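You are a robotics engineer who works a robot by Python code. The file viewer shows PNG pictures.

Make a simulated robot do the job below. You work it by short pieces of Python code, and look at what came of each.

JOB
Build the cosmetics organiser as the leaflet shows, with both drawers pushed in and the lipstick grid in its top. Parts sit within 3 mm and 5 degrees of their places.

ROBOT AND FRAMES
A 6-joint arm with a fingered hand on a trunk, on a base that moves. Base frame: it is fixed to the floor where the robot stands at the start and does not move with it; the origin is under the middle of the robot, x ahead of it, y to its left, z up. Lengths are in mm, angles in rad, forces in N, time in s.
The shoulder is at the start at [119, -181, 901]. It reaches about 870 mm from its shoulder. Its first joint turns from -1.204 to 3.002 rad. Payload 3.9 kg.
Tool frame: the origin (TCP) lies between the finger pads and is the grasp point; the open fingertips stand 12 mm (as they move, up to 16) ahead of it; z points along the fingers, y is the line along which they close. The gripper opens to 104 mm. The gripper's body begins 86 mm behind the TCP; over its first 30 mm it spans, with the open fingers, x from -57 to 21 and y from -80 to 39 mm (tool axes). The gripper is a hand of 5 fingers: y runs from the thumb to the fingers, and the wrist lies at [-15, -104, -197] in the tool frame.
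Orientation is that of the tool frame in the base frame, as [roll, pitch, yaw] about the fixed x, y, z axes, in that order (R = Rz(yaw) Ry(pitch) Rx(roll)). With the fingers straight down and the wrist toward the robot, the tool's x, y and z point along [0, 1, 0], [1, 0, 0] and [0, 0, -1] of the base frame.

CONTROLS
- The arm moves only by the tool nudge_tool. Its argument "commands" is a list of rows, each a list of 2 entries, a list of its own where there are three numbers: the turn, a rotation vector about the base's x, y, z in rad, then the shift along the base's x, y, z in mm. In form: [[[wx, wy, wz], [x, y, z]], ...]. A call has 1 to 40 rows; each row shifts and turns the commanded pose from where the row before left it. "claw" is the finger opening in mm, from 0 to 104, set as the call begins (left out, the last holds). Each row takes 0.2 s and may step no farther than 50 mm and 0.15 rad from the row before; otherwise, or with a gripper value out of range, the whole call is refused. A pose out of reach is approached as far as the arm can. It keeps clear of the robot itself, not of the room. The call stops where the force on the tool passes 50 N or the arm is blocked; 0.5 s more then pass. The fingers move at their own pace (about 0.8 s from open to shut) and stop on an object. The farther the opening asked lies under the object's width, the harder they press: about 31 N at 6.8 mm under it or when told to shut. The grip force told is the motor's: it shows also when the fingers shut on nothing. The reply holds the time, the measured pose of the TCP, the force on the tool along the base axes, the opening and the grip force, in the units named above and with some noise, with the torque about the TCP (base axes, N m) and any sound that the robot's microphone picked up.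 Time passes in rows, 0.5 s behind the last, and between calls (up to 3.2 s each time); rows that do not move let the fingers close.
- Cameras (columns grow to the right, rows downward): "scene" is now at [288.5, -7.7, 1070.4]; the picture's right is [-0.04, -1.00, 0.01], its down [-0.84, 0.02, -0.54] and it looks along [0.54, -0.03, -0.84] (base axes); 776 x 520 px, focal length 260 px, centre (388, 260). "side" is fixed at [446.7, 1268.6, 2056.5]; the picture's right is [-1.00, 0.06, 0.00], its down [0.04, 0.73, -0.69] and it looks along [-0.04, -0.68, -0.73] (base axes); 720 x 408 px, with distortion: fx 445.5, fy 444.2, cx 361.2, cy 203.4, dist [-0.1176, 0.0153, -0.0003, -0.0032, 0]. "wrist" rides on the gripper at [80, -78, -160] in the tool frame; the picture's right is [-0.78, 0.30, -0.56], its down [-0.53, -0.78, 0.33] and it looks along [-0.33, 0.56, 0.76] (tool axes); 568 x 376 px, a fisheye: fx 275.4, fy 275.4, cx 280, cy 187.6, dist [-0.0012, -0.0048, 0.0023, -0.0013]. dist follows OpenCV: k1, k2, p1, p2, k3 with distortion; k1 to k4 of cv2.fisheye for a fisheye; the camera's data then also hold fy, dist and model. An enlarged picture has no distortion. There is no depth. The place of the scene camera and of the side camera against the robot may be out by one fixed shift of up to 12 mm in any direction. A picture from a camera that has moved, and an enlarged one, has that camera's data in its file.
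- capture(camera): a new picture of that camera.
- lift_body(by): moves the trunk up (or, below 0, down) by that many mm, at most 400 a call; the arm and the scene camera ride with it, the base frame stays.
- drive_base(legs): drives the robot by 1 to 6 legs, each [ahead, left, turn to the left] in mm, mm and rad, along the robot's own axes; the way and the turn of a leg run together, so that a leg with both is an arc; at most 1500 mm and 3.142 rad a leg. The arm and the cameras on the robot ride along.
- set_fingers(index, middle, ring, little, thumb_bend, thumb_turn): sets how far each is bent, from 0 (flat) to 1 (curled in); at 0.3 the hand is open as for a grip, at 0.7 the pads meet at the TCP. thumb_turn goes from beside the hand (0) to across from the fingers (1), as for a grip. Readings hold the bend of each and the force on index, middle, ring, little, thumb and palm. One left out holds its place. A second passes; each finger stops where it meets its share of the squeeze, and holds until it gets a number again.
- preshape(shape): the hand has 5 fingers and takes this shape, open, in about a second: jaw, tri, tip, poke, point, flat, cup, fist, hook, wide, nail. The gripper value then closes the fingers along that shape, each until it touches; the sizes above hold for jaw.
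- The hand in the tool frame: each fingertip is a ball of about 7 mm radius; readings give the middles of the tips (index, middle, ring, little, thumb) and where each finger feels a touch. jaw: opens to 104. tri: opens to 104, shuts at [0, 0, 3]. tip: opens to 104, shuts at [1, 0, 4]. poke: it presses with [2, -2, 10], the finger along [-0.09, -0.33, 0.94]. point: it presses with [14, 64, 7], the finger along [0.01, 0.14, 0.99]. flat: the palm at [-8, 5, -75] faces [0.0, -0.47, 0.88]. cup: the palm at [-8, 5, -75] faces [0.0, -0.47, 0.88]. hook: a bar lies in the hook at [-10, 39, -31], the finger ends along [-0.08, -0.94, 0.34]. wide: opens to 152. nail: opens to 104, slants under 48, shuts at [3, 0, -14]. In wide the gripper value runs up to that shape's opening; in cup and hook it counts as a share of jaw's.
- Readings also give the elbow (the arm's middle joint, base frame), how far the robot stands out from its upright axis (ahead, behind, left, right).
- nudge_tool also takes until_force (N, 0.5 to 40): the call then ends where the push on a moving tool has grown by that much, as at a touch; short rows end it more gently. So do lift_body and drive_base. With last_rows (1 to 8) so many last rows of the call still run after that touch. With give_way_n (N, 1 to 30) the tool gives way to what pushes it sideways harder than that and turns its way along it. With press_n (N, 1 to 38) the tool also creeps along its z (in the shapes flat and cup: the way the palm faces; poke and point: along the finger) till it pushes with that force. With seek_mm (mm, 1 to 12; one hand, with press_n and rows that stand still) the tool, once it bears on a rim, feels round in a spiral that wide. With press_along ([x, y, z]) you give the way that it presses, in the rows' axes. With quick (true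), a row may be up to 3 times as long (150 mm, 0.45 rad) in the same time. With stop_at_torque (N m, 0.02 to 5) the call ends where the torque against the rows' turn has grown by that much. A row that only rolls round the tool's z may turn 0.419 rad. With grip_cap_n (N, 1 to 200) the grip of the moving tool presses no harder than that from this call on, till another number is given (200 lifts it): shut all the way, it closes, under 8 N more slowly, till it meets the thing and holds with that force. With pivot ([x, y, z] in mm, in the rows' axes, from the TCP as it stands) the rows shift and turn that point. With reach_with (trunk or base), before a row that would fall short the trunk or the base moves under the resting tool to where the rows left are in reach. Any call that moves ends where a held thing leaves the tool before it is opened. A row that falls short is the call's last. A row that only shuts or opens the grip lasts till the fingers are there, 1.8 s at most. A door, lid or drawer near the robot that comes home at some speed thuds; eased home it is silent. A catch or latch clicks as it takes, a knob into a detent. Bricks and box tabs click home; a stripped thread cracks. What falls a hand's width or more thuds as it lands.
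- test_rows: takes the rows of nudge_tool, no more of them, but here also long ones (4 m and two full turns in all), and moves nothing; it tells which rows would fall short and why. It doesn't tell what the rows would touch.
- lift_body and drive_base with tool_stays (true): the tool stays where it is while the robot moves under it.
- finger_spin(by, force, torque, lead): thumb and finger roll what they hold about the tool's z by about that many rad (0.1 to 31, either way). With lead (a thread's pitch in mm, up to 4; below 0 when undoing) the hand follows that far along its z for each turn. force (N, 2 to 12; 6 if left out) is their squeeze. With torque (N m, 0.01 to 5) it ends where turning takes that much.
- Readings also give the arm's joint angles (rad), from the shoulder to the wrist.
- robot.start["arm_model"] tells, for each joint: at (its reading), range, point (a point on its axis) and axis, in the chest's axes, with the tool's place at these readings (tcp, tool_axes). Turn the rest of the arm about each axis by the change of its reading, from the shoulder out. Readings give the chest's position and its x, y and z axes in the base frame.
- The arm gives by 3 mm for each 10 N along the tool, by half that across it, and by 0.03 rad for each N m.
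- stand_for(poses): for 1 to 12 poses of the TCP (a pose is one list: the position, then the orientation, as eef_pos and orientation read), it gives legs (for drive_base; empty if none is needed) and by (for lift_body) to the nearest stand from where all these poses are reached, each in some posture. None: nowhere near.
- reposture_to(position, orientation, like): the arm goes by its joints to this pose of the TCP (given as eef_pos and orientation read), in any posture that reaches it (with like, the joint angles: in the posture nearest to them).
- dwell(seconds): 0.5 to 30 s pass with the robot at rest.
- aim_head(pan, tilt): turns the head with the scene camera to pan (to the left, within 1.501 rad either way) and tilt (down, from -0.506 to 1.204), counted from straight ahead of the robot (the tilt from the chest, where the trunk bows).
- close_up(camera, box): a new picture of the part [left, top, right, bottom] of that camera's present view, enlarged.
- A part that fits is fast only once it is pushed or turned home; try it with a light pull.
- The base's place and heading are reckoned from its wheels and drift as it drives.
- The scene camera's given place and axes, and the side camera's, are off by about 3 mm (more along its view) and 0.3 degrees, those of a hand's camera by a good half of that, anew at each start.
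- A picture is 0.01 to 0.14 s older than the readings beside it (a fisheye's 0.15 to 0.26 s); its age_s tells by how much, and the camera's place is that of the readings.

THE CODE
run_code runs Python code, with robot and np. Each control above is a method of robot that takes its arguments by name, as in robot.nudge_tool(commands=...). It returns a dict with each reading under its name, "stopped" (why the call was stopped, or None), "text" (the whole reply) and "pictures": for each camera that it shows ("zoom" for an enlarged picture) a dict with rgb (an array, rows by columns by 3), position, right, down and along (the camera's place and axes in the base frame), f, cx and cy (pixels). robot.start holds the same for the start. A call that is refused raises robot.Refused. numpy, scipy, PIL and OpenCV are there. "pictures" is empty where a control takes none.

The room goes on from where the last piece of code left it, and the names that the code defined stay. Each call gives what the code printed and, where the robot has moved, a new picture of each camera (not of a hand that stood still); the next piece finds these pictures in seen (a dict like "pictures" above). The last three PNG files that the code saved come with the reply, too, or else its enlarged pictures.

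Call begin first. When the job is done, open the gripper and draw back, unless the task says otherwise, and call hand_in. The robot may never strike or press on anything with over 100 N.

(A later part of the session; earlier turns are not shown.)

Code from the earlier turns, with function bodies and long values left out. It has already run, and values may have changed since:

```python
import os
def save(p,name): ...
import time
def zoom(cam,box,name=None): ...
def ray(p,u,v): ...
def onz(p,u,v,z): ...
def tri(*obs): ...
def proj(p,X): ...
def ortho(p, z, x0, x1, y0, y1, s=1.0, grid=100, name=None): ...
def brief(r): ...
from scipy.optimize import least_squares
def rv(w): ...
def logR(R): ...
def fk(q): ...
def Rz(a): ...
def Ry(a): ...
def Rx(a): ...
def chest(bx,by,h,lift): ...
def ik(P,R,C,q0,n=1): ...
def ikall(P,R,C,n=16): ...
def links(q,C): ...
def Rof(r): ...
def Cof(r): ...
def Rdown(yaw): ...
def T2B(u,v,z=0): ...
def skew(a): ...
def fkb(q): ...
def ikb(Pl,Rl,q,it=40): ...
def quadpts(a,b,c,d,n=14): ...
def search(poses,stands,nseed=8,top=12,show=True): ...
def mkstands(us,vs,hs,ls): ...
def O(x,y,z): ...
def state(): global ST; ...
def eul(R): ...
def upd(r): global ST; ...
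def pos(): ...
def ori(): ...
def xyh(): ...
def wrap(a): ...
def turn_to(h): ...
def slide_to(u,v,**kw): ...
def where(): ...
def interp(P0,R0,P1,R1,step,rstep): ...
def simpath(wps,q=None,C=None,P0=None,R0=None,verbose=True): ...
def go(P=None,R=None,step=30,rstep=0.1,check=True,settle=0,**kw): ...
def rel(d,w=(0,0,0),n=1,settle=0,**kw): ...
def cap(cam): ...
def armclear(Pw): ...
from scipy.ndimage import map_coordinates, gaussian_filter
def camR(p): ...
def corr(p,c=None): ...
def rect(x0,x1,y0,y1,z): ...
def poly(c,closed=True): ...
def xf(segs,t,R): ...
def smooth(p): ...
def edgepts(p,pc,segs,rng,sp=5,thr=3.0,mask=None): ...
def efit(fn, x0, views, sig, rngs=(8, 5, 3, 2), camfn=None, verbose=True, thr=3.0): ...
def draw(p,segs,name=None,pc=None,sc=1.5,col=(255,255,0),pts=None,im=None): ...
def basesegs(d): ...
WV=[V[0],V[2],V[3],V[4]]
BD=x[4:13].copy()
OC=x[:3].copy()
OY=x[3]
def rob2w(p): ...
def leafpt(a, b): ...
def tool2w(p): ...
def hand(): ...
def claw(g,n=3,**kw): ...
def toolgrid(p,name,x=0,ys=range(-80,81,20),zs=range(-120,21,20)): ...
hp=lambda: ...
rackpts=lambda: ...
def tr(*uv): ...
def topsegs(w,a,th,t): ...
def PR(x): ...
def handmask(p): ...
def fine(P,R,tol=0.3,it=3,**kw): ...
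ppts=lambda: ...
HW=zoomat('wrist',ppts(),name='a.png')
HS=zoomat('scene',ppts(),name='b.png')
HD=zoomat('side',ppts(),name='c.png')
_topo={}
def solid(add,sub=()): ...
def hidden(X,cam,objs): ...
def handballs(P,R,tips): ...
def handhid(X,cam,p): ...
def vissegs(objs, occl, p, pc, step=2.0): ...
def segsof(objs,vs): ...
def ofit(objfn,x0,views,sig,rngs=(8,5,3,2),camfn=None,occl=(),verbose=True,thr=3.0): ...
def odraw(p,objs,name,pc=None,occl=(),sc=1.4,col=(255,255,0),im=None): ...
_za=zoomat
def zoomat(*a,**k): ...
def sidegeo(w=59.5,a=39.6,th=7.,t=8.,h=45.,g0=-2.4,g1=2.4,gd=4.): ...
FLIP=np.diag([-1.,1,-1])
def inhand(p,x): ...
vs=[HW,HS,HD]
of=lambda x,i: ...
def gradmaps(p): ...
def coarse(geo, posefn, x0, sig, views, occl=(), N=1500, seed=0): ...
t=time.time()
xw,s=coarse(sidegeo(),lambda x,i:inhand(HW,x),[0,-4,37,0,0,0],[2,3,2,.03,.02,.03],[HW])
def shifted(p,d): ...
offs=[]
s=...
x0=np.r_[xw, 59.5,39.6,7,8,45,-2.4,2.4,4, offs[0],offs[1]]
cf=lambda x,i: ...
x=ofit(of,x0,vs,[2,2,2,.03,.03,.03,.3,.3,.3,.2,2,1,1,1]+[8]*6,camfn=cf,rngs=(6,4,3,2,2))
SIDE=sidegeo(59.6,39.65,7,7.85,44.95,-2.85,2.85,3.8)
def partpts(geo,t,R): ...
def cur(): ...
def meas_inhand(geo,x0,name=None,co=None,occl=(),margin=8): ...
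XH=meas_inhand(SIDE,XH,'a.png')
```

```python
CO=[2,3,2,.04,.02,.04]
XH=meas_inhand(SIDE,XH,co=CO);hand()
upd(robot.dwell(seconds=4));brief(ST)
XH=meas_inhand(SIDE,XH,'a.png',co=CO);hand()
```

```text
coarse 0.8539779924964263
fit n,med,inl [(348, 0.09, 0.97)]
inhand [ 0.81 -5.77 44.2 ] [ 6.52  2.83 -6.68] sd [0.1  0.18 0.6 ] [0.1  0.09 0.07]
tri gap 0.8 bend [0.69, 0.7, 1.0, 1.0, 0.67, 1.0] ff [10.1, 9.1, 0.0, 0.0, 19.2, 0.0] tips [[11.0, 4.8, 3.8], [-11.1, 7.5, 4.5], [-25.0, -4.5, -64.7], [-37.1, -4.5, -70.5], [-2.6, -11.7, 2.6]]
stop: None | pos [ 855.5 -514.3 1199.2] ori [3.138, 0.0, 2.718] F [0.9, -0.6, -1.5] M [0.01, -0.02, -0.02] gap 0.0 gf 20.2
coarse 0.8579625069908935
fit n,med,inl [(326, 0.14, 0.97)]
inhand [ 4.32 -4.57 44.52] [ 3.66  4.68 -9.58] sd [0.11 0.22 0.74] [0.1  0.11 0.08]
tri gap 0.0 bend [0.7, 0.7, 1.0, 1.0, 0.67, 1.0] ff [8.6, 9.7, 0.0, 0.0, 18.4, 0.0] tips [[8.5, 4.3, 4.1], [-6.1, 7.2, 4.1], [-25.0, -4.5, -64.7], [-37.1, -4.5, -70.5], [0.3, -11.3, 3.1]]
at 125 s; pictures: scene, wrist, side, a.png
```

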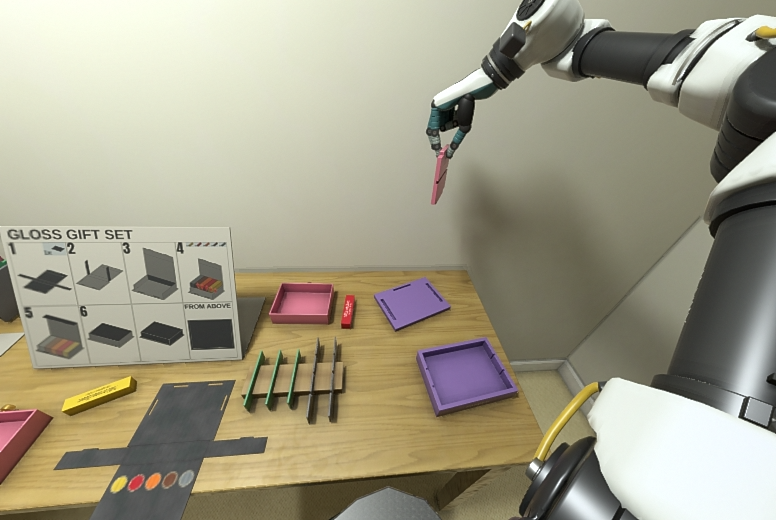

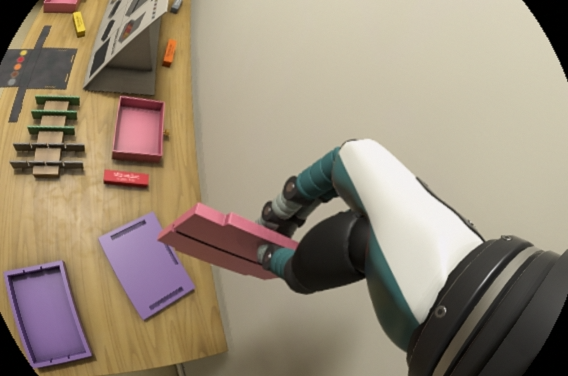

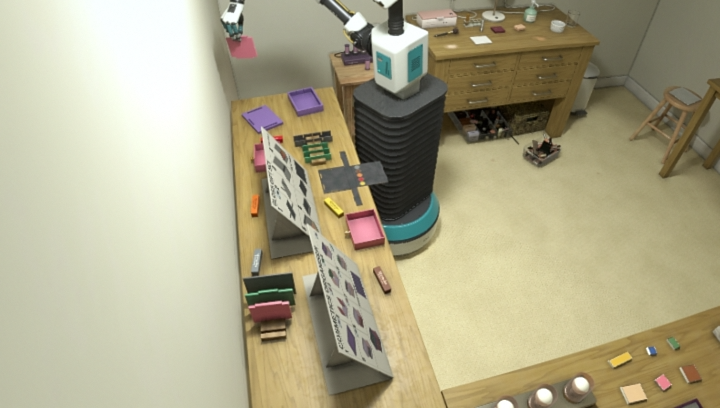

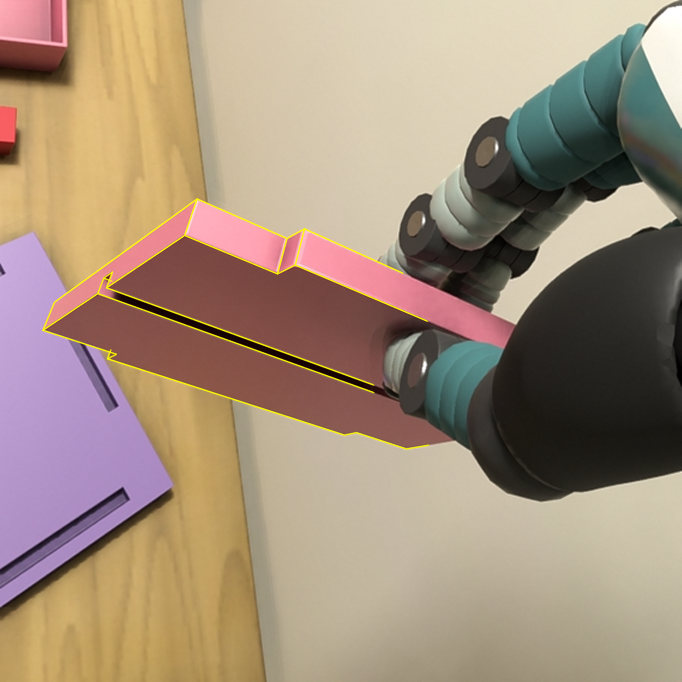

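```python
go(O(0,60,150),Rdown(OY+np.pi/2+np.radians(-5)),step=25,settle=2);where();hand()
XH=meas_inhand(SIDE,XH,co=CO)
claw(0,n=4,grip_cap_n=9);brief(ST);hand()
XH=meas_inhand(SIDE,XH,co=CO)
for k in range(2):
    upd(robot.dwell(seconds=3));hand()
    XH=meas_inhand(SIDE,XH,'a.png',co=CO)
```

```text
robot uv [  83.22 -502.99] hd 39.9 lift 212.0 q [-0.68  2.26  1.36  0.01  1.08  1.15] tcp uv [ 701.29 -571.66  946.6 ] elbow uv [ 486.24 -771.35 1275.2 ]
tri gap 0.0 bend [0.69, 0.7, 1.0, 1.0, 0.68, 1.0] ff [9.8, 9.1, 0.0, 0.0, 19.0, 0.1] tips [[8.2, 6.1, 5.6], [-7.4, 6.1, 3.8], [-25.0, -4.5, -64.7], [-37.1, -4.5, -70.5], [1.2, -11.5, 2.5]]
coarse 0.8349106449815743
fit n,med,inl [(332, 0.22, 0.97)]
inhand [ 3.57 -3.75 44.72] [3.95 3.72 0.67] sd [0.1  0.21 0.61] [0.1  0.11 0.08]
stop: None | pos [ 790.1 -441.1  946.5] ori [3.137, -0.002, -2.646] F [-0.1, 0.4, -1.1] M [0.02, 0.0, 0.01] gap 1.8 gf 9.1
tri gap 1.8 bend [0.7, 0.7, 1.0, 1.0, 0.67, 1.0] ff [5.2, 4.1, 0.1, 0.0, 9.3, 0.1] tips [[8.4, 5.0, 4.0], [-9.0, 7.1, 4.1], [-25.0, -4.5, -64.7], [-37.1, -4.5, -70.5], [0.8, -11.8, 2.7]]
coarse 0.8540528428966369
fit n,med,inl [(336, 0.21, 0.9)]
inhand [ 3.36 -4.   45.07] [ 3.48  4.82 -4.33] sd [0.11 0.22 0.67] [0.1  0.11 0.08]
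tri gap 0.0 bend [0.69, 0.7, 1.0, 1.0, 0.68, 1.0] ff [4.8, 4.1, 0.0, 0.0, 8.6, 0.0] tips [[9.3, 4.9, 5.1], [-10.2, 6.8, 4.3], [-25.0, -4.5, -64.7], [-37.1, -4.5, -70.5], [-0.5, -11.8, 4.3]]
coarse 0.8555676370886711
fit n,med,inl [(330, 0.23, 0.89)]
inhand [ 2.54 -3.79 45.68] [ 3.28  3.61 -3.82] sd [0.11 0.23 0.7 ] [0.11 0.12 0.08]
tri gap 1.0 bend [0.7, 0.7, 1.0, 1.0, 0.67, 1.0] ff [5.1, 3.8, 0.0, 0.0, 8.9, 0.1] tips [[9.2, 5.5, 4.1], [-7.8, 6.8, 3.7], [-25.0, -4.5, -64.7], [-37.1, -4.5, -70.5], [0.8, -12.1, 3.2]]
coarse 0.854718118226896
fit n,med,inl [(334, 0.21, 0.9)]
inhand [ 3.66 -4.33 45.04] [ 4.08  5.09 -4.27] sd [0.11 0.21 0.65] [0.1  0.11 0.08]
at 135 s; pictures: scene, wrist, side, a.png
```

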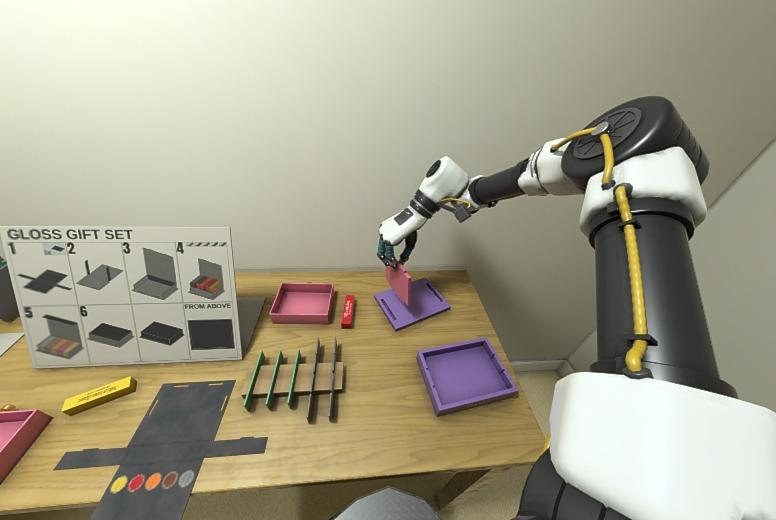

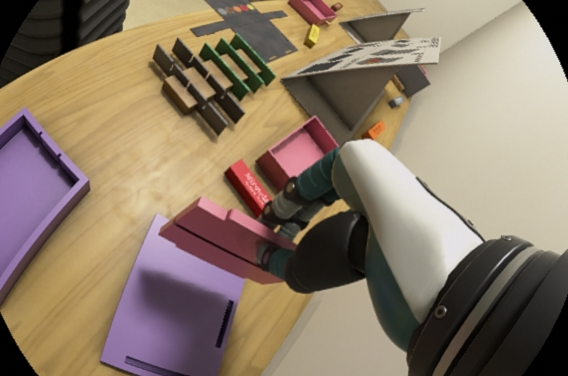

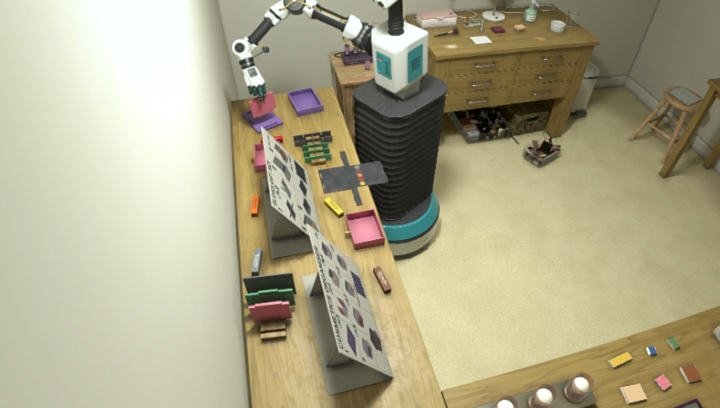

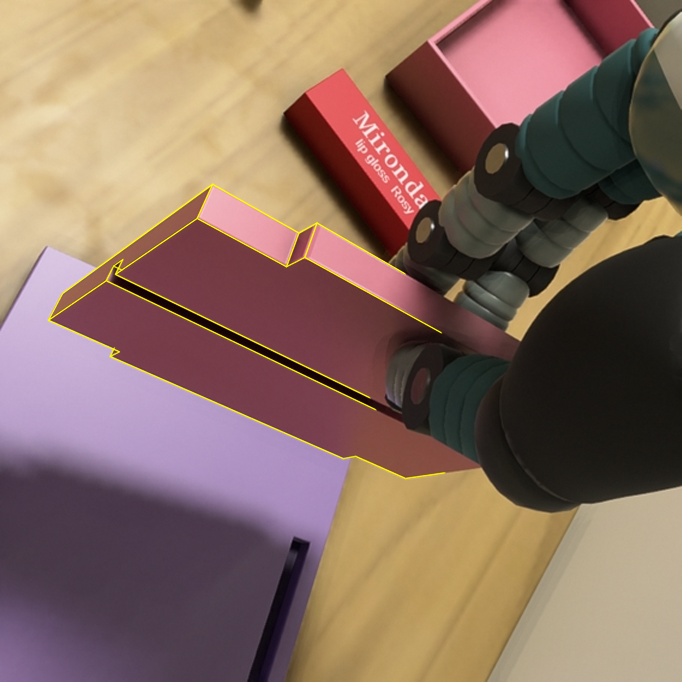

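```python
def tipslog(n,dt=0.5):
    for k in range(n):
        upd(robot.dwell(seconds=dt));t=np.array(ST['fingertips'])
        print(ST['clock'],t[0],t[1],t[4],ST['finger_gap'],ST['grasp_force'],np.array(ST['finger forces'])[[0,1,4]],pos())
tipslog(10)
print(ST['text'])
```

```text
135.5 [9.2 5.5 4.1] [-7.8  6.8  3.7] [  0.8 -12.1   3.2] 1.0 9.4 [5.1 3.8 8.9] [ 790.1 -441.1  946.5]
136.0 [9.2 5.5 4.1] [-7.8  6.8  3.7] [  0.8 -12.1   3.2] 1.0 9.1 [5.2 3.9 9. ] [ 790.2 -441.1  946.5]
136.5 [9.2 5.5 4.1] [-7.8  6.8  3.7] [  0.8 -12.1   3.2] 1.0 8.6 [5.1 3.7 9. ] [ 790.1 -441.1  946.5]
137.1 [9.2 5.5 4.1] [-7.8  6.8  3.7] [  0.8 -12.1   3.2] 1.1 8.6 [5. 4. 9.] [ 790.2 -441.1  946.5]
137.6 [9.2 5.5 4.1] [-7.8  6.8  3.7] [  0.8 -12.1   3.2] 1.1 8.5 [5.  4.1 9. ] [ 790.1 -441.1  946.5]
138.1 [9.2 5.5 4.1] [-7.8  6.8  3.7] [  0.8 -12.1   3.2] 1.1 9.5 [4.9 4.1 8.9] [ 790.2 -441.1  946.5]
138.6 [9.2 5.5 4.1] [-7.8  6.8  3.7] [  0.8 -12.1   3.2] 1.1 8.8 [5.  4.1 9. ] [ 790.1 -441.1  946.5]
139.1 [9.2 5.5 4.1] [-7.8  6.8  3.7] [  0.8 -12.1   3.2] 1.1 9.5 [5.  4.1 8.9] [ 790.1 -441.1  946.5]
139.6 [9.2 5.5 4.1] [-7.8  6.8  3.7] [  0.8 -12.1   3.2] 1.1 9.8 [5.  4.1 9. ] [ 790.1 -441.1  946.5]
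140.1 [9.2 5.5 4.1] [-7.8  6.8  3.7] [  0.8 -12.1   3.2] 1.1 8.4 [5. 4. 9.] [ 790.1 -441.1  946.5]
clock: 140.1
eef_pos: [790.1, -441.1, 946.5]
orientation: [3.137, -0.002, -2.646]
force: [-0.2, 0.5, -1.5]
mean force: [0.03, -0.04, -1.15]
moment: [0.03, 0.02, -0.01]
finger_gap: 1.1
grasp_force: 8.4
shape: tri
bend: [0.7, 0.7, 1.0, 1.0, 0.67, 1.0]
finger forces: [5.0, 4.0, 0.1, 0.0, 9.0, 0.1]
fingertips: [[9.2, 5.5, 4.1], [-7.8, 6.8, 3.7], [-25.0, -4.5, -64.7], [-37.1, -4.5, -70.5], [0.8, -12.1, 3.2]]
touch: [[8.6, 1.3, 3.8], [-8.2, 2.5, 4.2], -, -, [0.6, -7.1, 3.7]]
joint angles: [-0.682, 2.262, 0.0, 1.356, 0.007, 1.077, 1.145]
elbow: [612.8, -675.2, 1275.2]
trunk travel left (down, up): [-258.0, 199.0]
robot x, y, heading: [169.3, -480.9, 0.696]
stands out: [563.0, 322.0, 284.0, 567.0]
chest position: [176.5, -479.8, 1152.5]
chest axes: [[0.763, 0.6375, -0.107], [-0.6408, 0.7677, 0.0039], [0.0846, 0.0656, 0.9943]]
head pan, tilt: [-0.6, 0.6]
at 140 s; pictures: scene, wrist, side
```

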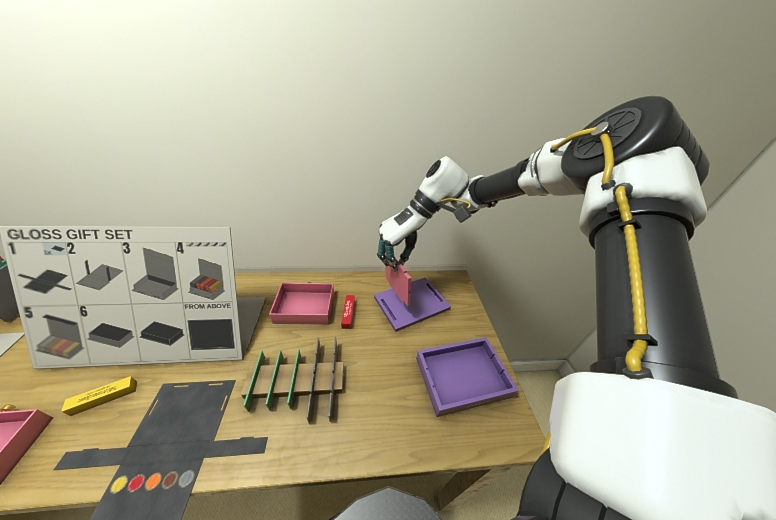

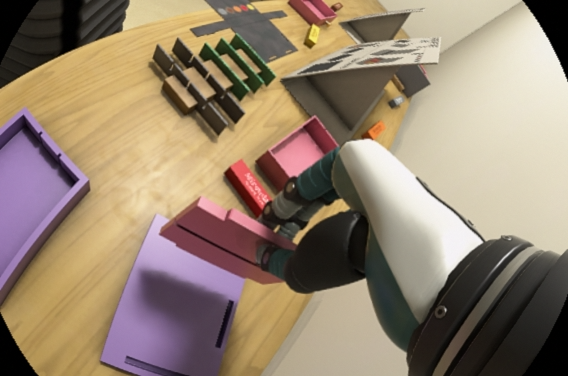

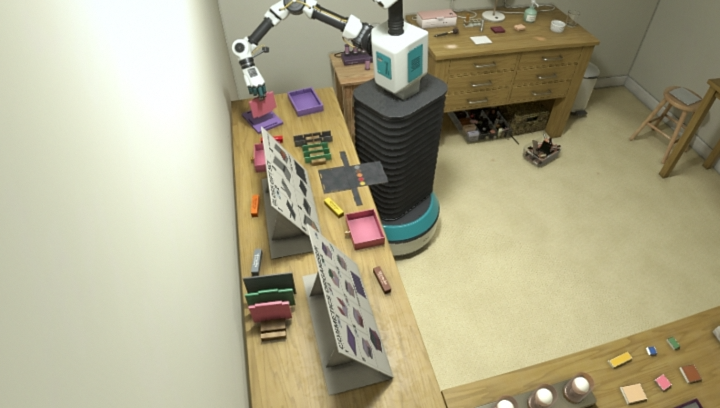

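```python
def basegeo(T=12.,sd=7.6):
    hx,hy,sx0,sx1,yi,yo,bx0,bx1,by=BD;sx=(sx1-sx0)/2
    return solid([(-hx,hx,-hy,hy,-T,0)],[(-sx,sx,yi,yo,-sd,0),(-sx,sx,-yo,-yi,-sd,0),(bx0,bx1,-by,by,-sd,0)])
x0=np.r_[OC,OY,12,7.6]
x=ofit(lambda x,i:[(basegeo(x[4],x[5]),x[:3],Rz(x[3]))],x0,WV[1:2]+WV[3:4] if False else [dict(v,tips=robot.start['fingertips']) for v in WV],[1,1,1,.01,3,2],rngs=(6,4,3,2));print(x)
BASE=basegeo(x[4],x[5])
def snap(cam,pts,margin=8):
    z=zoomat(cam,pts,margin=margin,name='tmp.png');os.remove('tmp.png');return z
def meas_org(parts,name=None,co=None,held=None,pts=None,z=None,zsig=0.7):
    # parts: list of (geo,t,R) in organiser frame
    global OC,OY
    if z is None: z=snap('wrist',[O(*p) for p in partpts(BASE,np.zeros(3),np.eye(3))] if pts is None else pts)
    oc=[(held[0],*inhand(z,held[1]))] if held else []
    x0=np.r_[OC,OY]
    if co is not None:
        x0,s=coarse(BASE,lambda x,i:(x[:3],Rz(x[3])),x0,co,[z],occl=oc+[(g,OC+Rz(OY)@t,Rz(OY)@R) for g,t,R in parts[1:]]);print('coarse',s)
        x0[2]=OC[2]
    f=lambda x,i:[(g,x[:3]+Rz(x[3])@t,Rz(x[3])@R) for g,t,R in parts]
    x=ofit(f,x0,[z],[3,3,zsig,.05],rngs=(6,4,3,2,2),occl=oc)
    print('org',x[:3],round(np.degrees(x[3]),2),'delta',Rz(-OY)@(x[:3]-OC),round(np.degrees(x[3]-OY),2))
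    OC=x[:3].copy();OY=x[3]
    if name:
        im=odraw(z,f(x,0),name,occl=oc,sc=1.3)
        if oc: odraw(z,oc,name,occl=f(x,0),sc=1.3,col=(0,255,255),im=im)
    meas_org.z=z
I3=np.eye(3);PARTS=[(BASE,np.zeros(3),I3)]
XH=meas_inhand(SIDE,XH)
meas_org(PARTS,'a.png',co=[8,8,0.5,0.02],held=(SIDE,XH))
```

```text
Traceback (most recent call last):
  File "code40", line 6, in <lambda>
    x=ofit(lambda x,i:[(basegeo(x[4],x[5]),x[:3],Rz(x[3]))],x0,WV[1:2]+WV[3:4] if False else [dict(v,tips=robot.start['fingertips']) for v in WV],[1,1,1,.01,3,2],rngs=(6,4,3,2));print(x)
                        ~~~~~~~^^^^^^^^^^^
  File "code40", line 4, in basegeo
    return solid([(-hx,hx,-hy,hy,-T,0)],[(-sx,sx,yi,yo,-sd,0),(-sx,sx,-yo,-yi,-sd,0),(bx0,bx1,-by,by,-sd,0)])
  File "code34", line 37, in solid
    return f(E),f(B)
           ~^^^
  File "code34", line 36, in <lambda>
    f=lambda I:np.stack([cs[a][I[...,a]] for a in range(3)],-1)
                               ~^^^^^^^
IndexError: index 0 is out of bounds for axis 0 with size 0
at 140 s; pictures: none, as the robot has not moved
```

```python
print(BD,OC,OY,x0)
g=basegeo();print(g[0].shape,g[1].shape)
```

```text
[ 65.34  89.46 -40.32  40.14  72.53  81.46  52.72  59.51  30.27] [ 823.12 -492.55  796.12] 0.5814411690420117 [ 823.12 -492.55  796.12    0.58   12.      7.6 ]
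(48, 2, 3) (9, 2, 3)
at 140 s; pictures: none, as the robot has not moved
```

```python
def ofit(objfn,x0,views,sig,rngs=(8,5,3,2),camfn=None,occl=(),verbose=True,thr=3.0):
    camfn=camfn or (lambda x,i:corr(views[i]));x=np.array(x0,float);x0=x.copy();sig=np.array(sig,float)
    for rng in rngs:
        VS=[vissegs(objfn(x,i),occl,p,camfn(x,i)) for i,p in enumerate(views)]
        E=[edgepts(p,camfn(x,i),segsof(objfn(x,i),VS[i]),rng,mask=p.get('mask2'),thr=thr) for i,p in enumerate(views)]
        def rs_(x):
            rr=[]
            for i,e in enumerate(E):
                if len(e)==0: rr.append(np.zeros(0));continue
                S=segsof(objfn(x,i),VS[i])[e[:,0].astype(int)];X=S[:,0]+(S[:,1]-S[:,0])*e[:,1:2]
                rr.append(((proj(camfn(x,i),X)-e[:,2:4])*e[:,4:6]).sum(1))
            return rr
        c=max(0.5,rng/5)
        for it in range(3):
            r=np.concatenate(rs_(x));J=np.stack([(np.concatenate(rs_(x+np.eye(len(x))[k]*sig[k]*1e-3))-r)/1e-3 for k in range(len(x))],1)
            d=np.zeros(len(x));pr=(x-x0)/sig
            for k in range(8):
                w=1/(1+((r+J@d)/(c*(2 if k<2 and it==0 else 1)))**2)/2.25
                A=J.T@(J*w[:,None])+np.eye(len(x));d=-np.linalg.solve(A,J.T@(w*r)+pr)
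            d*=min(1,1.0/max(np.abs(d).max(),1e-9));x=x+d*sig
            if np.abs(d).max()<0.05: break
    ofit.q=[(len(r),round(float(np.median(np.abs(r))),2),round(float((np.abs(r)<0.8).mean()),2)) if len(r) else 0 for r in rs_(x)]
    if verbose: print('fit',ofit.q,end=' ')
    ofit.sd=np.sqrt(np.diag(np.linalg.inv(A)))*sig
    return x
for v in WV: v['tips']=np.array(robot.start['fingertips'])
x=ofit(lambda x,i:[(basegeo(x[4],x[5]),x[:3],Rz(x[3]))],x0,WV,[1,1,1,.01,1,0.7],rngs=(6,4,3,2));print(x,ofit.sd)
BASE=basegeo(x[4],x[5])
def snap(cam,pts,margin=8):
    z=zoomat(cam,pts,margin=margin,name='tmp.png');os.remove('tmp.png');return z
def meas_org(parts,name=None,co=None,held=None,pts=None,z=None,zsig=0.7):
    global OC,OY
    if z is None: z=snap('wrist',[O(*p) for p in partpts(BASE,np.zeros(3),np.eye(3))] if pts is None else pts)
    oc=[(held[0],*inhand(z,held[1]))] if held else []
    x0=np.r_[OC,OY]
    if co is not None:
        x0,s=coarse(BASE,lambda x,i:(x[:3],Rz(x[3])),x0,co,[z],occl=oc+[(g,OC+Rz(OY)@t,Rz(OY)@R) for g,t,R in parts[1:]]);print('coarse',round(s,2),end=' ')
        x0[2]=OC[2]
    f=lambda x,i:[(g,x[:3]+Rz(x[3])@t,Rz(x[3])@R) for g,t,R in parts]
    x=ofit(f,x0,[z],[3,3,zsig,.05],rngs=(6,4,3,2,2),occl=oc)
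    print('org',x[:3],round(np.degrees(x[3]),2),'delta',Rz(-OY)@(x[:3]-OC),round(np.degrees(x[3]-OY),2))
    OC=x[:3].copy();OY=x[3]
    if name:
        im=odraw(z,f(x,0),name,occl=oc,sc=1.3)
        if oc: odraw(z,oc,name,occl=f(x,0),sc=1.3,col=(0,255,255),im=im)
    meas_org.z=z
I3=np.eye(3);PARTS=[(BASE,np.zeros(3),I3)]
XH=meas_inhand(SIDE,XH)
meas_org(PARTS,'a.png',co=[8,8,0.5,0.02],held=(SIDE,XH))
```

```text
fit [(532, 0.29, 0.83), (354, 0.39, 0.86), (404, 0.66, 0.68), (526, 0.48, 0.81)] [ 823.27 -491.99  795.41    0.58   11.24    1.12] [0.05 0.04 0.12 0.   0.93 0.21]
fit [(329, 0.23, 0.91)] inhand [ 3.5  -4.16 45.04] [ 3.73  4.65 -4.09] sd [0.1  0.21 0.65] [0.1  0.11 0.08]
coarse 0.86 fit [(496, 0.26, 0.84)] org [ 815.81 -497.37  795.84] 32.85 delta [-8.75 -0.01 -0.28] -0.46
at 140 s; pictures: a.png
```

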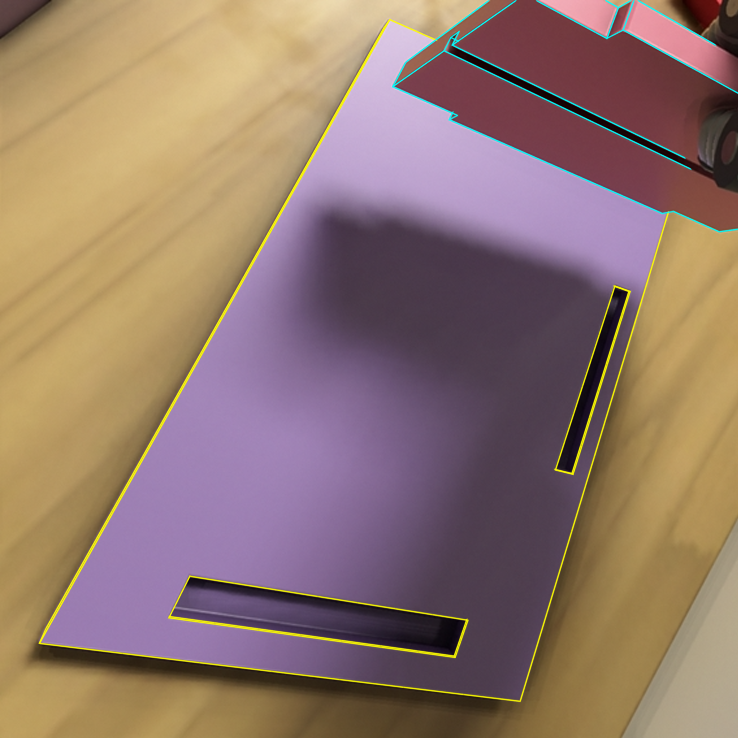

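```python
BASE=basegeo(12,7.3);PARTS=[(BASE,np.zeros(3),I3)]
_ep=edgepts
def edgepts(p,pc,segs,rng,**k):
    e=_ep(p,pc,segs,rng,**k)
    if len(e)==0: return e
    segs=np.array(segs);U=proj(pc,segs.reshape(-1,3)).reshape(-1,2,2);D=U[:,1]-U[:,0];L=np.linalg.norm(D,axis=1)+1e-9;D=D/L[:,None]
    k_=e[:,0].astype(int);X=segs[k_,0]+(segs[k_,1]-segs[k_,0])*e[:,1:2];uv=proj(pc,X)
    r=uv[:,None]-U[None,:,0];s=(r*D).sum(2);dist=np.abs(r[...,0]*D[:,1]-r[...,1]*D[:,0])
    near=(s>0)&(s<L)&(dist<min(rng,3)+2)&(np.abs(D[k_]@D.T)>0.9);near[np.arange(len(e)),k_]=False
    return e[~near.any(1)]
def toolfor(t,R,xh=None):
    xh=XH if xh is None else xh
    Rt=R@(rv(xh[3:6])@FLIP).T;return np.array(t)-Rt@xh[:3],Rt
def partinorg(xh=None):
    t,R=inhand(cur(),XH if xh is None else xh);return Rz(-OY)@(t-OC),Rz(-OY)@R
def showpart(tip=(0,0,-52),Rref=I3):
    t,R=partinorg();print('tip',t+R@np.array(tip),'rot',np.degrees(logR(R@Rref.T)),'F',Rz(-OY)@np.array(ST.get('mean force',ST['force'])))
P,R=toolfor(O(0,77,52+20),Rz(OY));go(P,R,step=15,settle=2);showpart()
for d in [(0.3,0,0)]*5+[(0,0.3,0)]*5+[(0,0,-.3)]*4:
    rel(Rz(OY)@np.array(d),settle=1);showpart()
hand()
```

```text
tip [ 0.18 76.22 20.1 ] rot [-0.25  0.06 -0.34] F [ 0.29 -0.05 -1.16]
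tip [ 0.21 76.08 20.2 ] rot [-0.25  0.06 -0.34] F [-0.06  0.28 -0.3 ]
tip [ 0.02 76.1  20.3 ] rot [-0.24  0.17 -0.34] F [ 0.06 -0.28 -1.6 ]
tip [ 1.47 75.76 19.9 ] rot [-0.24  0.17 -0.34] F [ 0.41 -1.21 -0.8 ]
tip [ 1.48 77.06 20.2 ] rot [-0.24  0.17 -0.34] F [-0.47 -0.17 -1.8 ]
tip [ 1.42 76.98 20.3 ] rot [-0.24  0.17 -0.34] F [ 0.12 -0.55 -0.8 ]
tip [ 1.42 76.98 20.4 ] rot [-0.24  0.17 -0.34] F [ 0.46  0.53 -2.  ]
tip [ 1.47 77.78 20.4 ] rot [-0.24  0.17 -0.34] F [-0.24 -0.56 -1.3 ]
tip [ 1.47 77.78 20.3 ] rot [-0.24  0.17 -0.34] F [-0.01 -0.94 -1.1 ]
tip [ 1.21 78.3  18.5 ] rot [-0.24  0.17 -0.34] F [-0.4   0.49 -1.1 ]
tip [ 1.15 78.22 18.4 ] rot [-0.24  0.17 -0.34] F [-1.25  0.45 -1.6 ]
tip [ 1.15 78.22 18.5 ] rot [-0.24  0.17 -0.34] F [-0.06  0.28 -0.6 ]
tip [ 0.71 78.27 18.2 ] rot [-0.24  0.17 -0.34] F [-0.3  -0.28 -0.6 ]
tip [-0.87 77.86 18.5 ] rot [-0.24  0.17 -0.34] F [-0.29  0.66 -0.3 ]
tip [-1.31 77.91 18.2 ] rot [-0.24  0.17 -0.34] F [ 0.27  0.42 -0.7 ]
tri gap 2.0 bend [0.7, 0.7, 1.0, 1.0, 0.67, 1.0] ff [4.9, 4.2, 0.1, 0.0, 9.1, 0.1] tips [[9.1, 6.6, 3.5], [-7.8, 6.8, 3.7], [-25.0, -4.5, -64.7], [-37.1, -4.5, -70.5], [0.0, -11.7, 2.8]]
at 148 s; pictures: scene, wrist, side
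```

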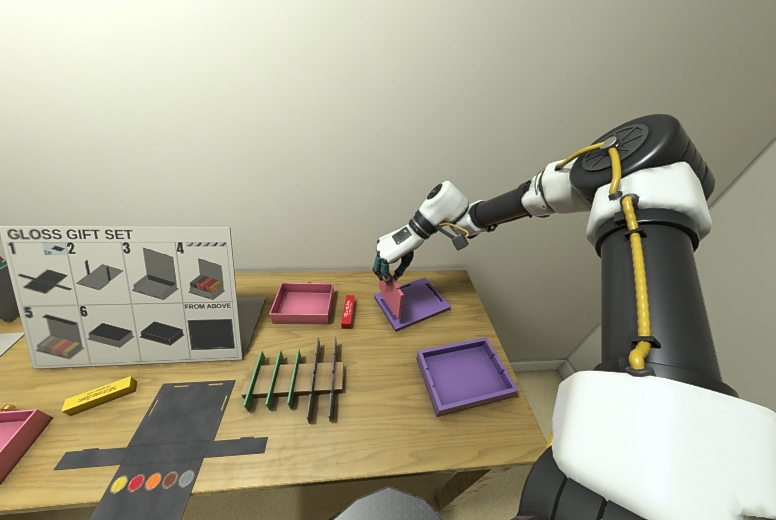

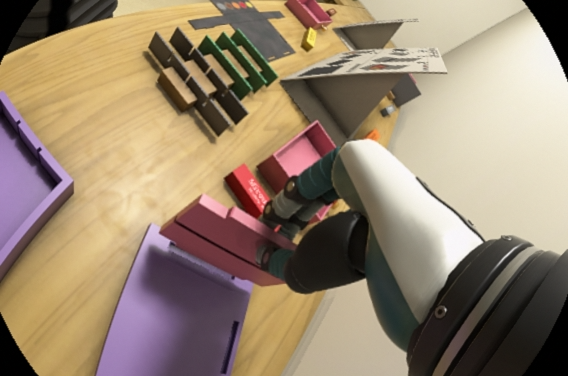

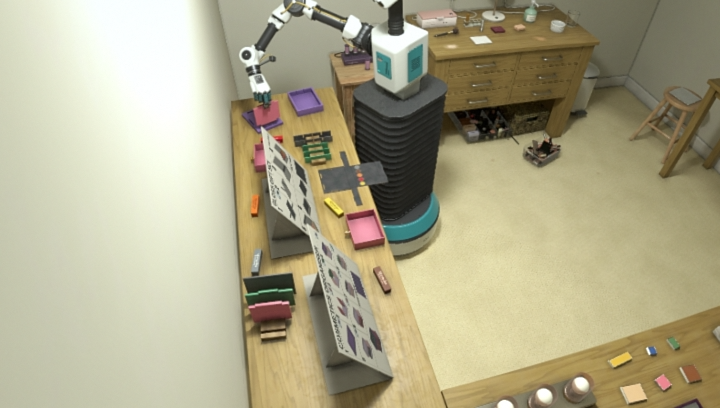

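```python
def servo(t_org,R_org=I3,tip=(0,0,-52),tol=(0.4,0.3,0.8),rtol=0.4,it=10,verbose=False,gain=0.8,**kw):
    tip=np.array(tip,float)
    for k in range(it+1):
        t,R=partinorg();e=np.array(t_org)-(t+R@tip);w=logR(R_org@R.T)
        if verbose: print('  e',e,np.degrees(w))
        if (np.abs(e)<tol).all() and np.degrees(np.abs(w)).max()<rtol: return True
        if k==it: return False
        g=1 if np.linalg.norm(e)>3 else gain
        w=w*(1 if np.degrees(np.abs(w)).max()>1 else 0.7)
        ww=Rz(OY)@w;tw=OC+Rz(OY)@(t+R@tip);d=Rz(OY)@e*g+(rv(ww)-I3)@(pos()-tw)
        n=int(max(1,np.ceil(np.linalg.norm(d)/10),np.ceil(np.linalg.norm(ww)/0.04)))
        rel(d,ww,n,settle=1,**kw)
        if ST['stopped']: print('STOPPED',ST['stopped']);return False
def look(geo,name=None,pts=None,co=None,**k):
    global XH
    XH=meas_inhand(geo,XH,co=co,occl=[(g,OC+Rz(OY)@t,Rz(OY)@R) for g,t,R in PARTS])
    meas_org(PARTS,name,held=(geo,XH),pts=pts,**k)
look(SIDE);showpart()
print(servo([0,77,4],verbose=True))
look(SIDE);showpart()
z=snap('wrist',[O(x,y,0) for x in(-65,60) for y in(65,90)]);save(z,'a.png')
z=snap('scene',[O(x,y,z) for x in(-65,60) for y in(65,90) for z in(0,30)]);save(z,'b.png')
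```

```text
fit [(326, 0.3, 0.91)] inhand [ 3.19 -4.09 45.26] [ 4.4   5.   -2.57] sd [0.1  0.2  0.61] [0.1  0.1  0.08]
fit [(296, 0.14, 0.97)] org [ 813.56 -497.61  795.69] 33.05 delta [-2.03  1.02 -0.15] 0.2
tip [ 0.92 76.41 18.17] rot [-0.84  0.59 -2.07] F [ 0.27  0.42 -0.7 ]
  e [ -0.92   0.59 -14.17] [ 0.84 -0.59  2.07]
  e [-4.03  1.2  -0.76] [ 0.03  0.15 -0.29]
  e [ 0.9  -2.77 -0.86] [ 0.14  0.14 -0.28]
  e [0.35 1.99 1.44] [-0.14  0.16  0.1 ]
  e [-0.88  0.21 -0.05] [-0.09  0.1   0.16]
  e [-1.02  0.16 -0.06] [-0.2   0.16 -0.02]
  e [0.77 1.3  0.64] [ 0.18 -0.14  0.07]
  e [ 1.7  -0.02 -1.26] [ 0.18 -0.14  0.07]
  e [-0.46 -2.38  1.55] [-0.32 -0.01  0.03]
  e [ 0.52 -0.03  0.35] [ 0.01 -0.25 -0.  ]
  e [-0.58  0.41 -0.76] [0.31 0.02 0.08]
False
fit [(292, 0.2, 0.86)] inhand [ 4.26 -5.13 44.2 ] [ 3.61  4.59 -4.06] sd [0.14 0.24 0.73] [0.11 0.14 0.08]
fit [(294, 0.15, 0.92)] org [ 814.33 -498.19  796.09] 32.85 delta [ 0.34 -0.9   0.4 ] -0.21
tip [-0.81 77.08  5.26] rot [ 0.41 -0.5   1.62] F [-0.83 -0.18 -1.3 ]
at 155 s; pictures: scene, wrist, side, a.png, b.png
```

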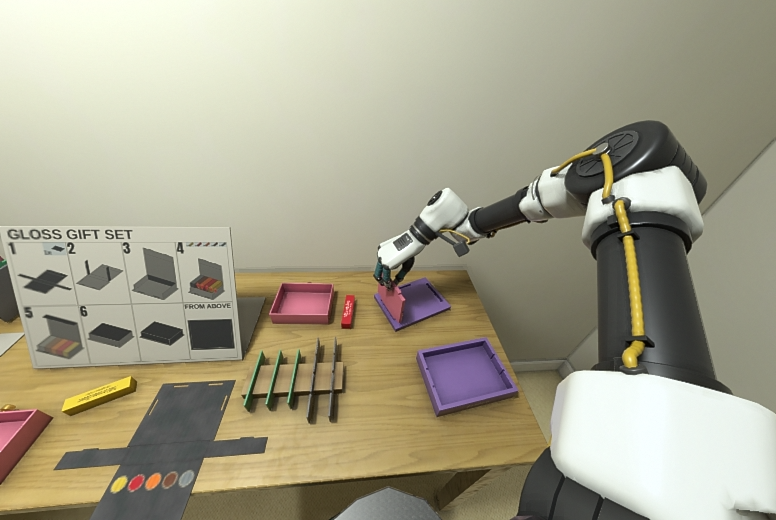

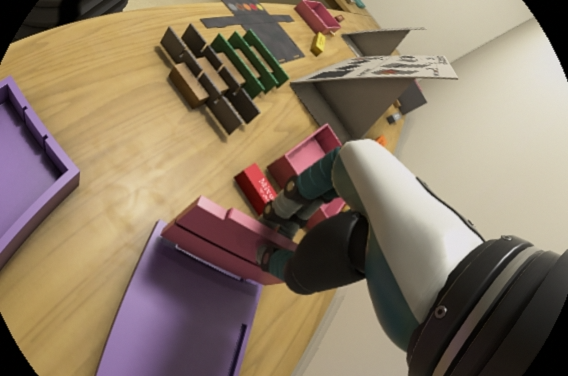

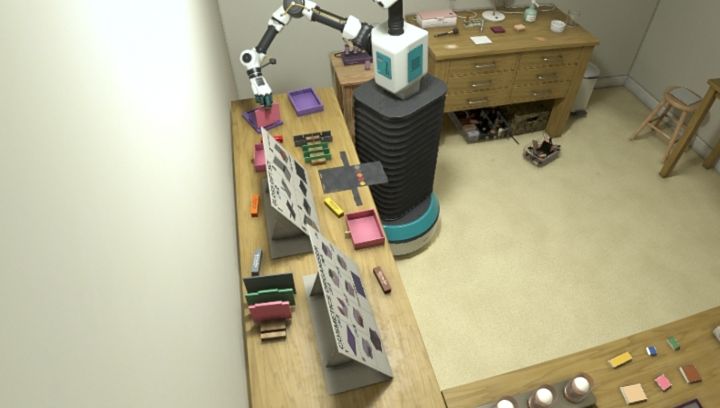

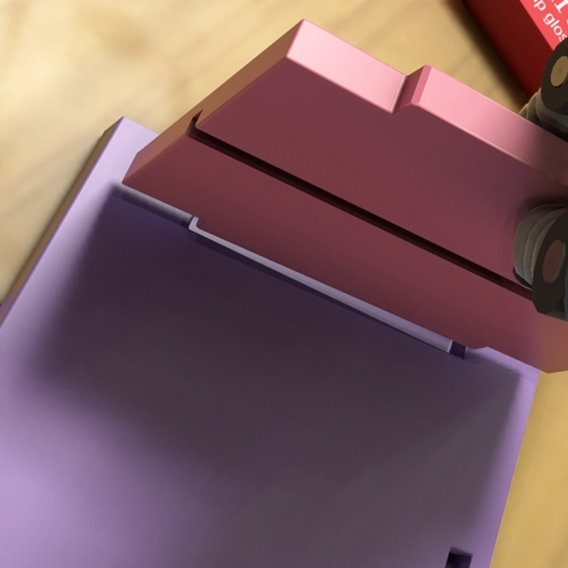

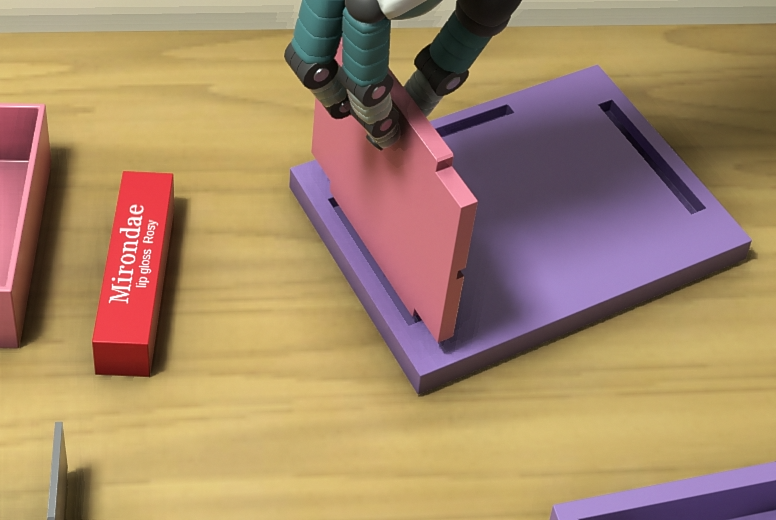

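```python
print(servo([0,77,3.5],tol=(0.6,0.5,1.2),rtol=0.5,it=6,gain=0.6))
look(SIDE);showpart()
r=rel([0,0,-7],n=7,until_force=2,settle=2);print(r['stopped'],r.get('sound'));showpart()
look(SIDE);showpart();hand()
z=snap('wrist',[O(x,y,0) for x in(-65,60) for y in(65,90)]);save(z,'a.png')
z=snap('scene',[O(x,y,z) for x in(-65,60) for y in(65,90) for z in(0,30)]);save(z,'b.png')
```

```text
True
fit [(326, 0.28, 0.87)] inhand [ 4.32 -4.58 44.35] [ 3.73  3.26 -3.59] sd [0.11 0.2  0.62] [0.1  0.11 0.08]
fit [(267, 0.11, 0.91)] org [ 813.61 -498.66  794.95] 32.91 delta [-0.86 -0.01 -1.14] 0.06
tip [ 1.66 77.32  3.51] rot [ 0.   -1.39 -0.57] F [-0.39  0.13 -0.7 ]
stopped in row 8: the force on the tool changed by as much as was asked; the commanded pose now lies on the row's line, as far along as the tool got None
tip [ 1.38 75.6  -0.09] rot [ 0.   -1.39 -0.57] F [0.47 0.17 0.4 ]
fit [(170, 0.26, 0.87)] inhand [ 4.19 -4.73 46.98] [ 2.09  3.48 -1.71] sd [0.13 0.28 0.93] [0.15 0.13 0.11]
fit [(262, 0.2, 0.88)] org [ 814.91 -497.21  796.16] 32.97 delta [1.88 0.52 1.21] 0.07
tip [-0.24 76.63 -3.9 ] rot [ 1.72 -1.18 -2.45] F [0.47 0.17 0.4 ]
tri gap 2.6 bend [0.7, 0.7, 1.0, 1.0, 0.67, 1.0] ff [5.2, 4.1, 0.0, 0.0, 9.3, 0.1] tips [[9.1, 6.6, 3.5], [-9.0, 7.2, 3.4], [-25.0, -4.5, -64.7], [-37.1, -4.5, -70.5], [1.1, -11.8, 3.4]]
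at 159 s; pictures: scene, wrist, side, a.png, b.png
```

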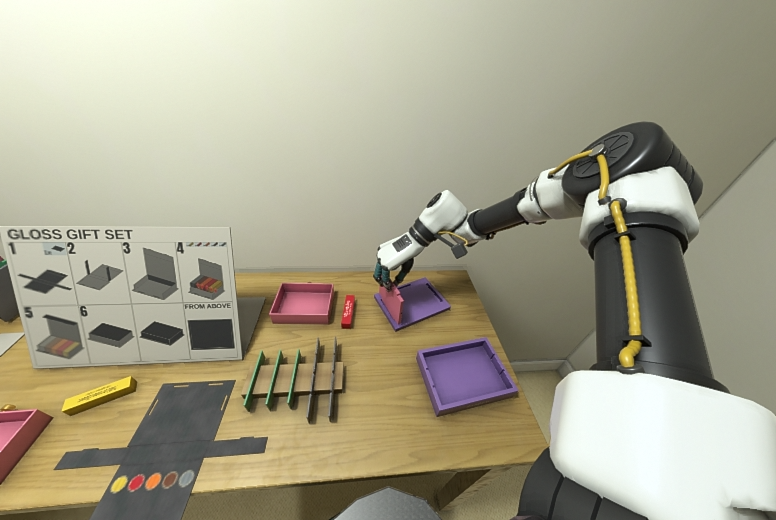

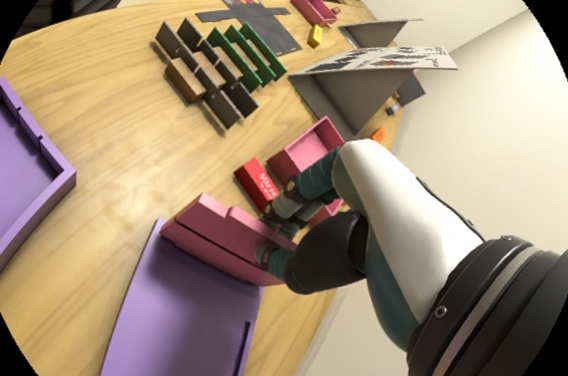

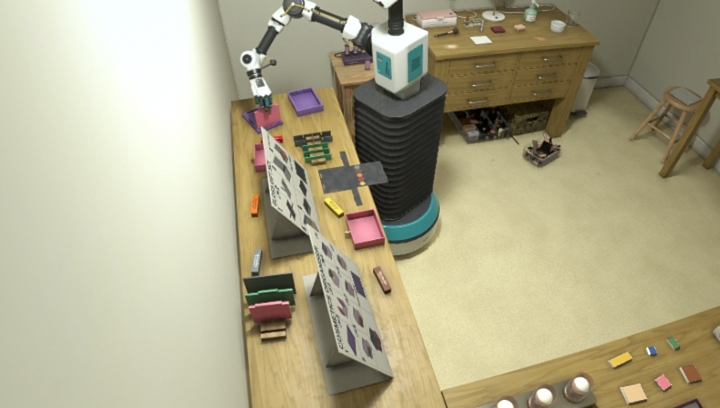

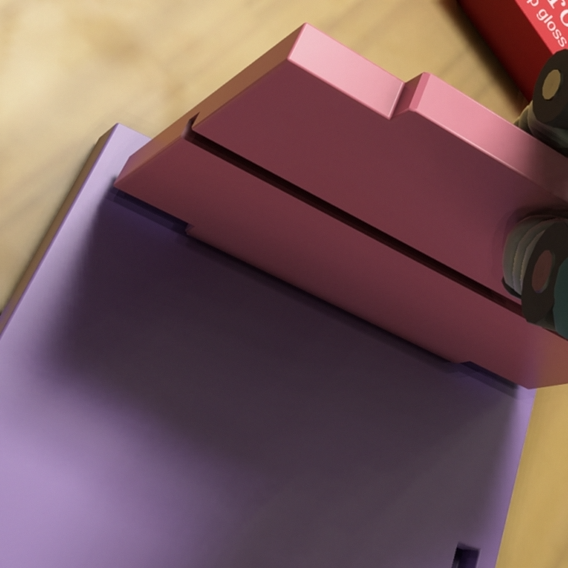

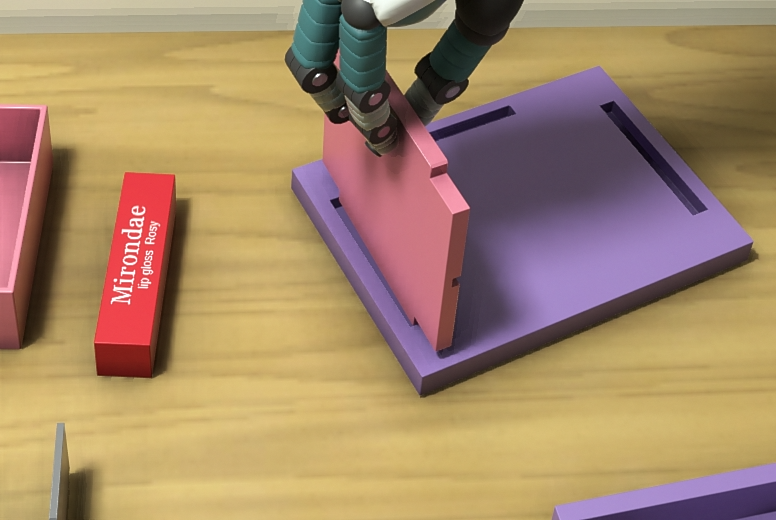

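```python
SOFF=np.zeros(6)   # scene view: offset of the organiser pose (shift, rotvec)
def orgpose(d): return OC+d[:3],rv(d[3:6])@Rz(OY)
def place(parts,t,R): return [(g,t+R@a,R@b) for g,a,b in parts]
def allpts(parts): return np.concatenate([partpts(*p) for p in parts])
def look2(geo,name=None,co=CO,sco=None,wpts=None,spts=None,ref=None,tip=(0,0,-52),Rref=I3,quiet=False):
    global XH,OC,OY,SOFF,REL
    held=[(geo,*inhand(cur(),XH))];W=place(PARTS,OC,Rz(OY))
    zw=snap('wrist',allpts(held) if wpts is None else wpts,margin=18)
    zs=snap('scene',allpts(held+W) if spts is None else spts,margin=4)
    xh=XH
    if co is not None: xh,s=coarse(geo,lambda x,i:inhand(zw,x),XH,co,[zw],occl=W,N=1000)
    hw=inhand(zw,xh)
    if sco is not None:
        d,s=coarse(ORGGEO if 'ORGGEO' in globals() else BASE,lambda x,i:orgpose(x),SOFF,sco,[zs],occl=[(geo,hw[0]+SOFF[:3],hw[1])]);SOFF=d
    def objs(x,i):
        t,R=orgpose(x[6:12]);ht,hR=inhand(zw,x[:6]);rl=(geo,R.T@(ht-t),R.T@hR)
        if i==1: t,R=orgpose(x[12:18])
        return place(PARTS+[rl],t,R)
    x0=np.r_[xh,np.zeros(6),SOFF]
    sig=[2,2,2,.04,.04,.04, 2,2,1,.004,.004,.01, 2,2,2,.005,.005,.01]
    x=ofit(objs,x0,[zw,zs],sig,rngs=(7,5,3,2,2),verbose=not quiet)
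    t,R=orgpose(x[6:12]);ht,hR=inhand(zw,x[:6]);REL=(R.T@(ht-t),R.T@hR)
    if name:
        odraw(zw,objs(x,0),name[0]+'.png',sc=1.2);odraw(zs,objs(x,1),name[1]+'.png',sc=1.2)
    look2.z=(zw,zs);look2.x=x;look2.objs=(objs(x,0),objs(x,1))
    # keep the organiser level in my model, and fold the small tilt into the in-hand pose so that REL is kept
    OC=OC+x[6:9];OY=OY+x[11];SOFF=x[12:18]-np.r_[x[6:9],0,0,x[11]]
    P,Rt=zw['tool'];XH=np.r_[Rt.T@(OC+Rz(OY)@REL[0]-P),logR(Rt.T@Rz(OY)@REL[1]@FLIP.T)]
    tp=REL[0]+REL[1]@np.array(tip);w=np.degrees(logR(REL[1]@Rref.T))
    if not quiet: print('tip',tp,'rot',w,'| inhand',XH[:3],np.degrees(XH[3:]),'dorg',x[6:9])
    return tp,w
look2(SIDE,'ab',sco=[7,7,7,.004,.004,.01]);print(SOFF,ofit.sd)
```

```text
fit [(363, 0.22, 0.92), (614, 0.16, 0.91)] tip [-0.87 74.18 -1.36] rot [-0.86  0.01 -2.16] | inhand [ 3.6  -3.31 44.85] [ 4.69  4.58 -2.15] dorg [-0.63  1.23 -0.31]
[-1.19  0.43 11.33  0.01 -0.    0.  ] [0.11 0.18 0.54 0.   0.   0.   0.25 0.28 0.31 0.   0.   0.   0.47 0.08 0.55 0.   0.   0.  ]
at 159 s; pictures: a.png, b.png
```

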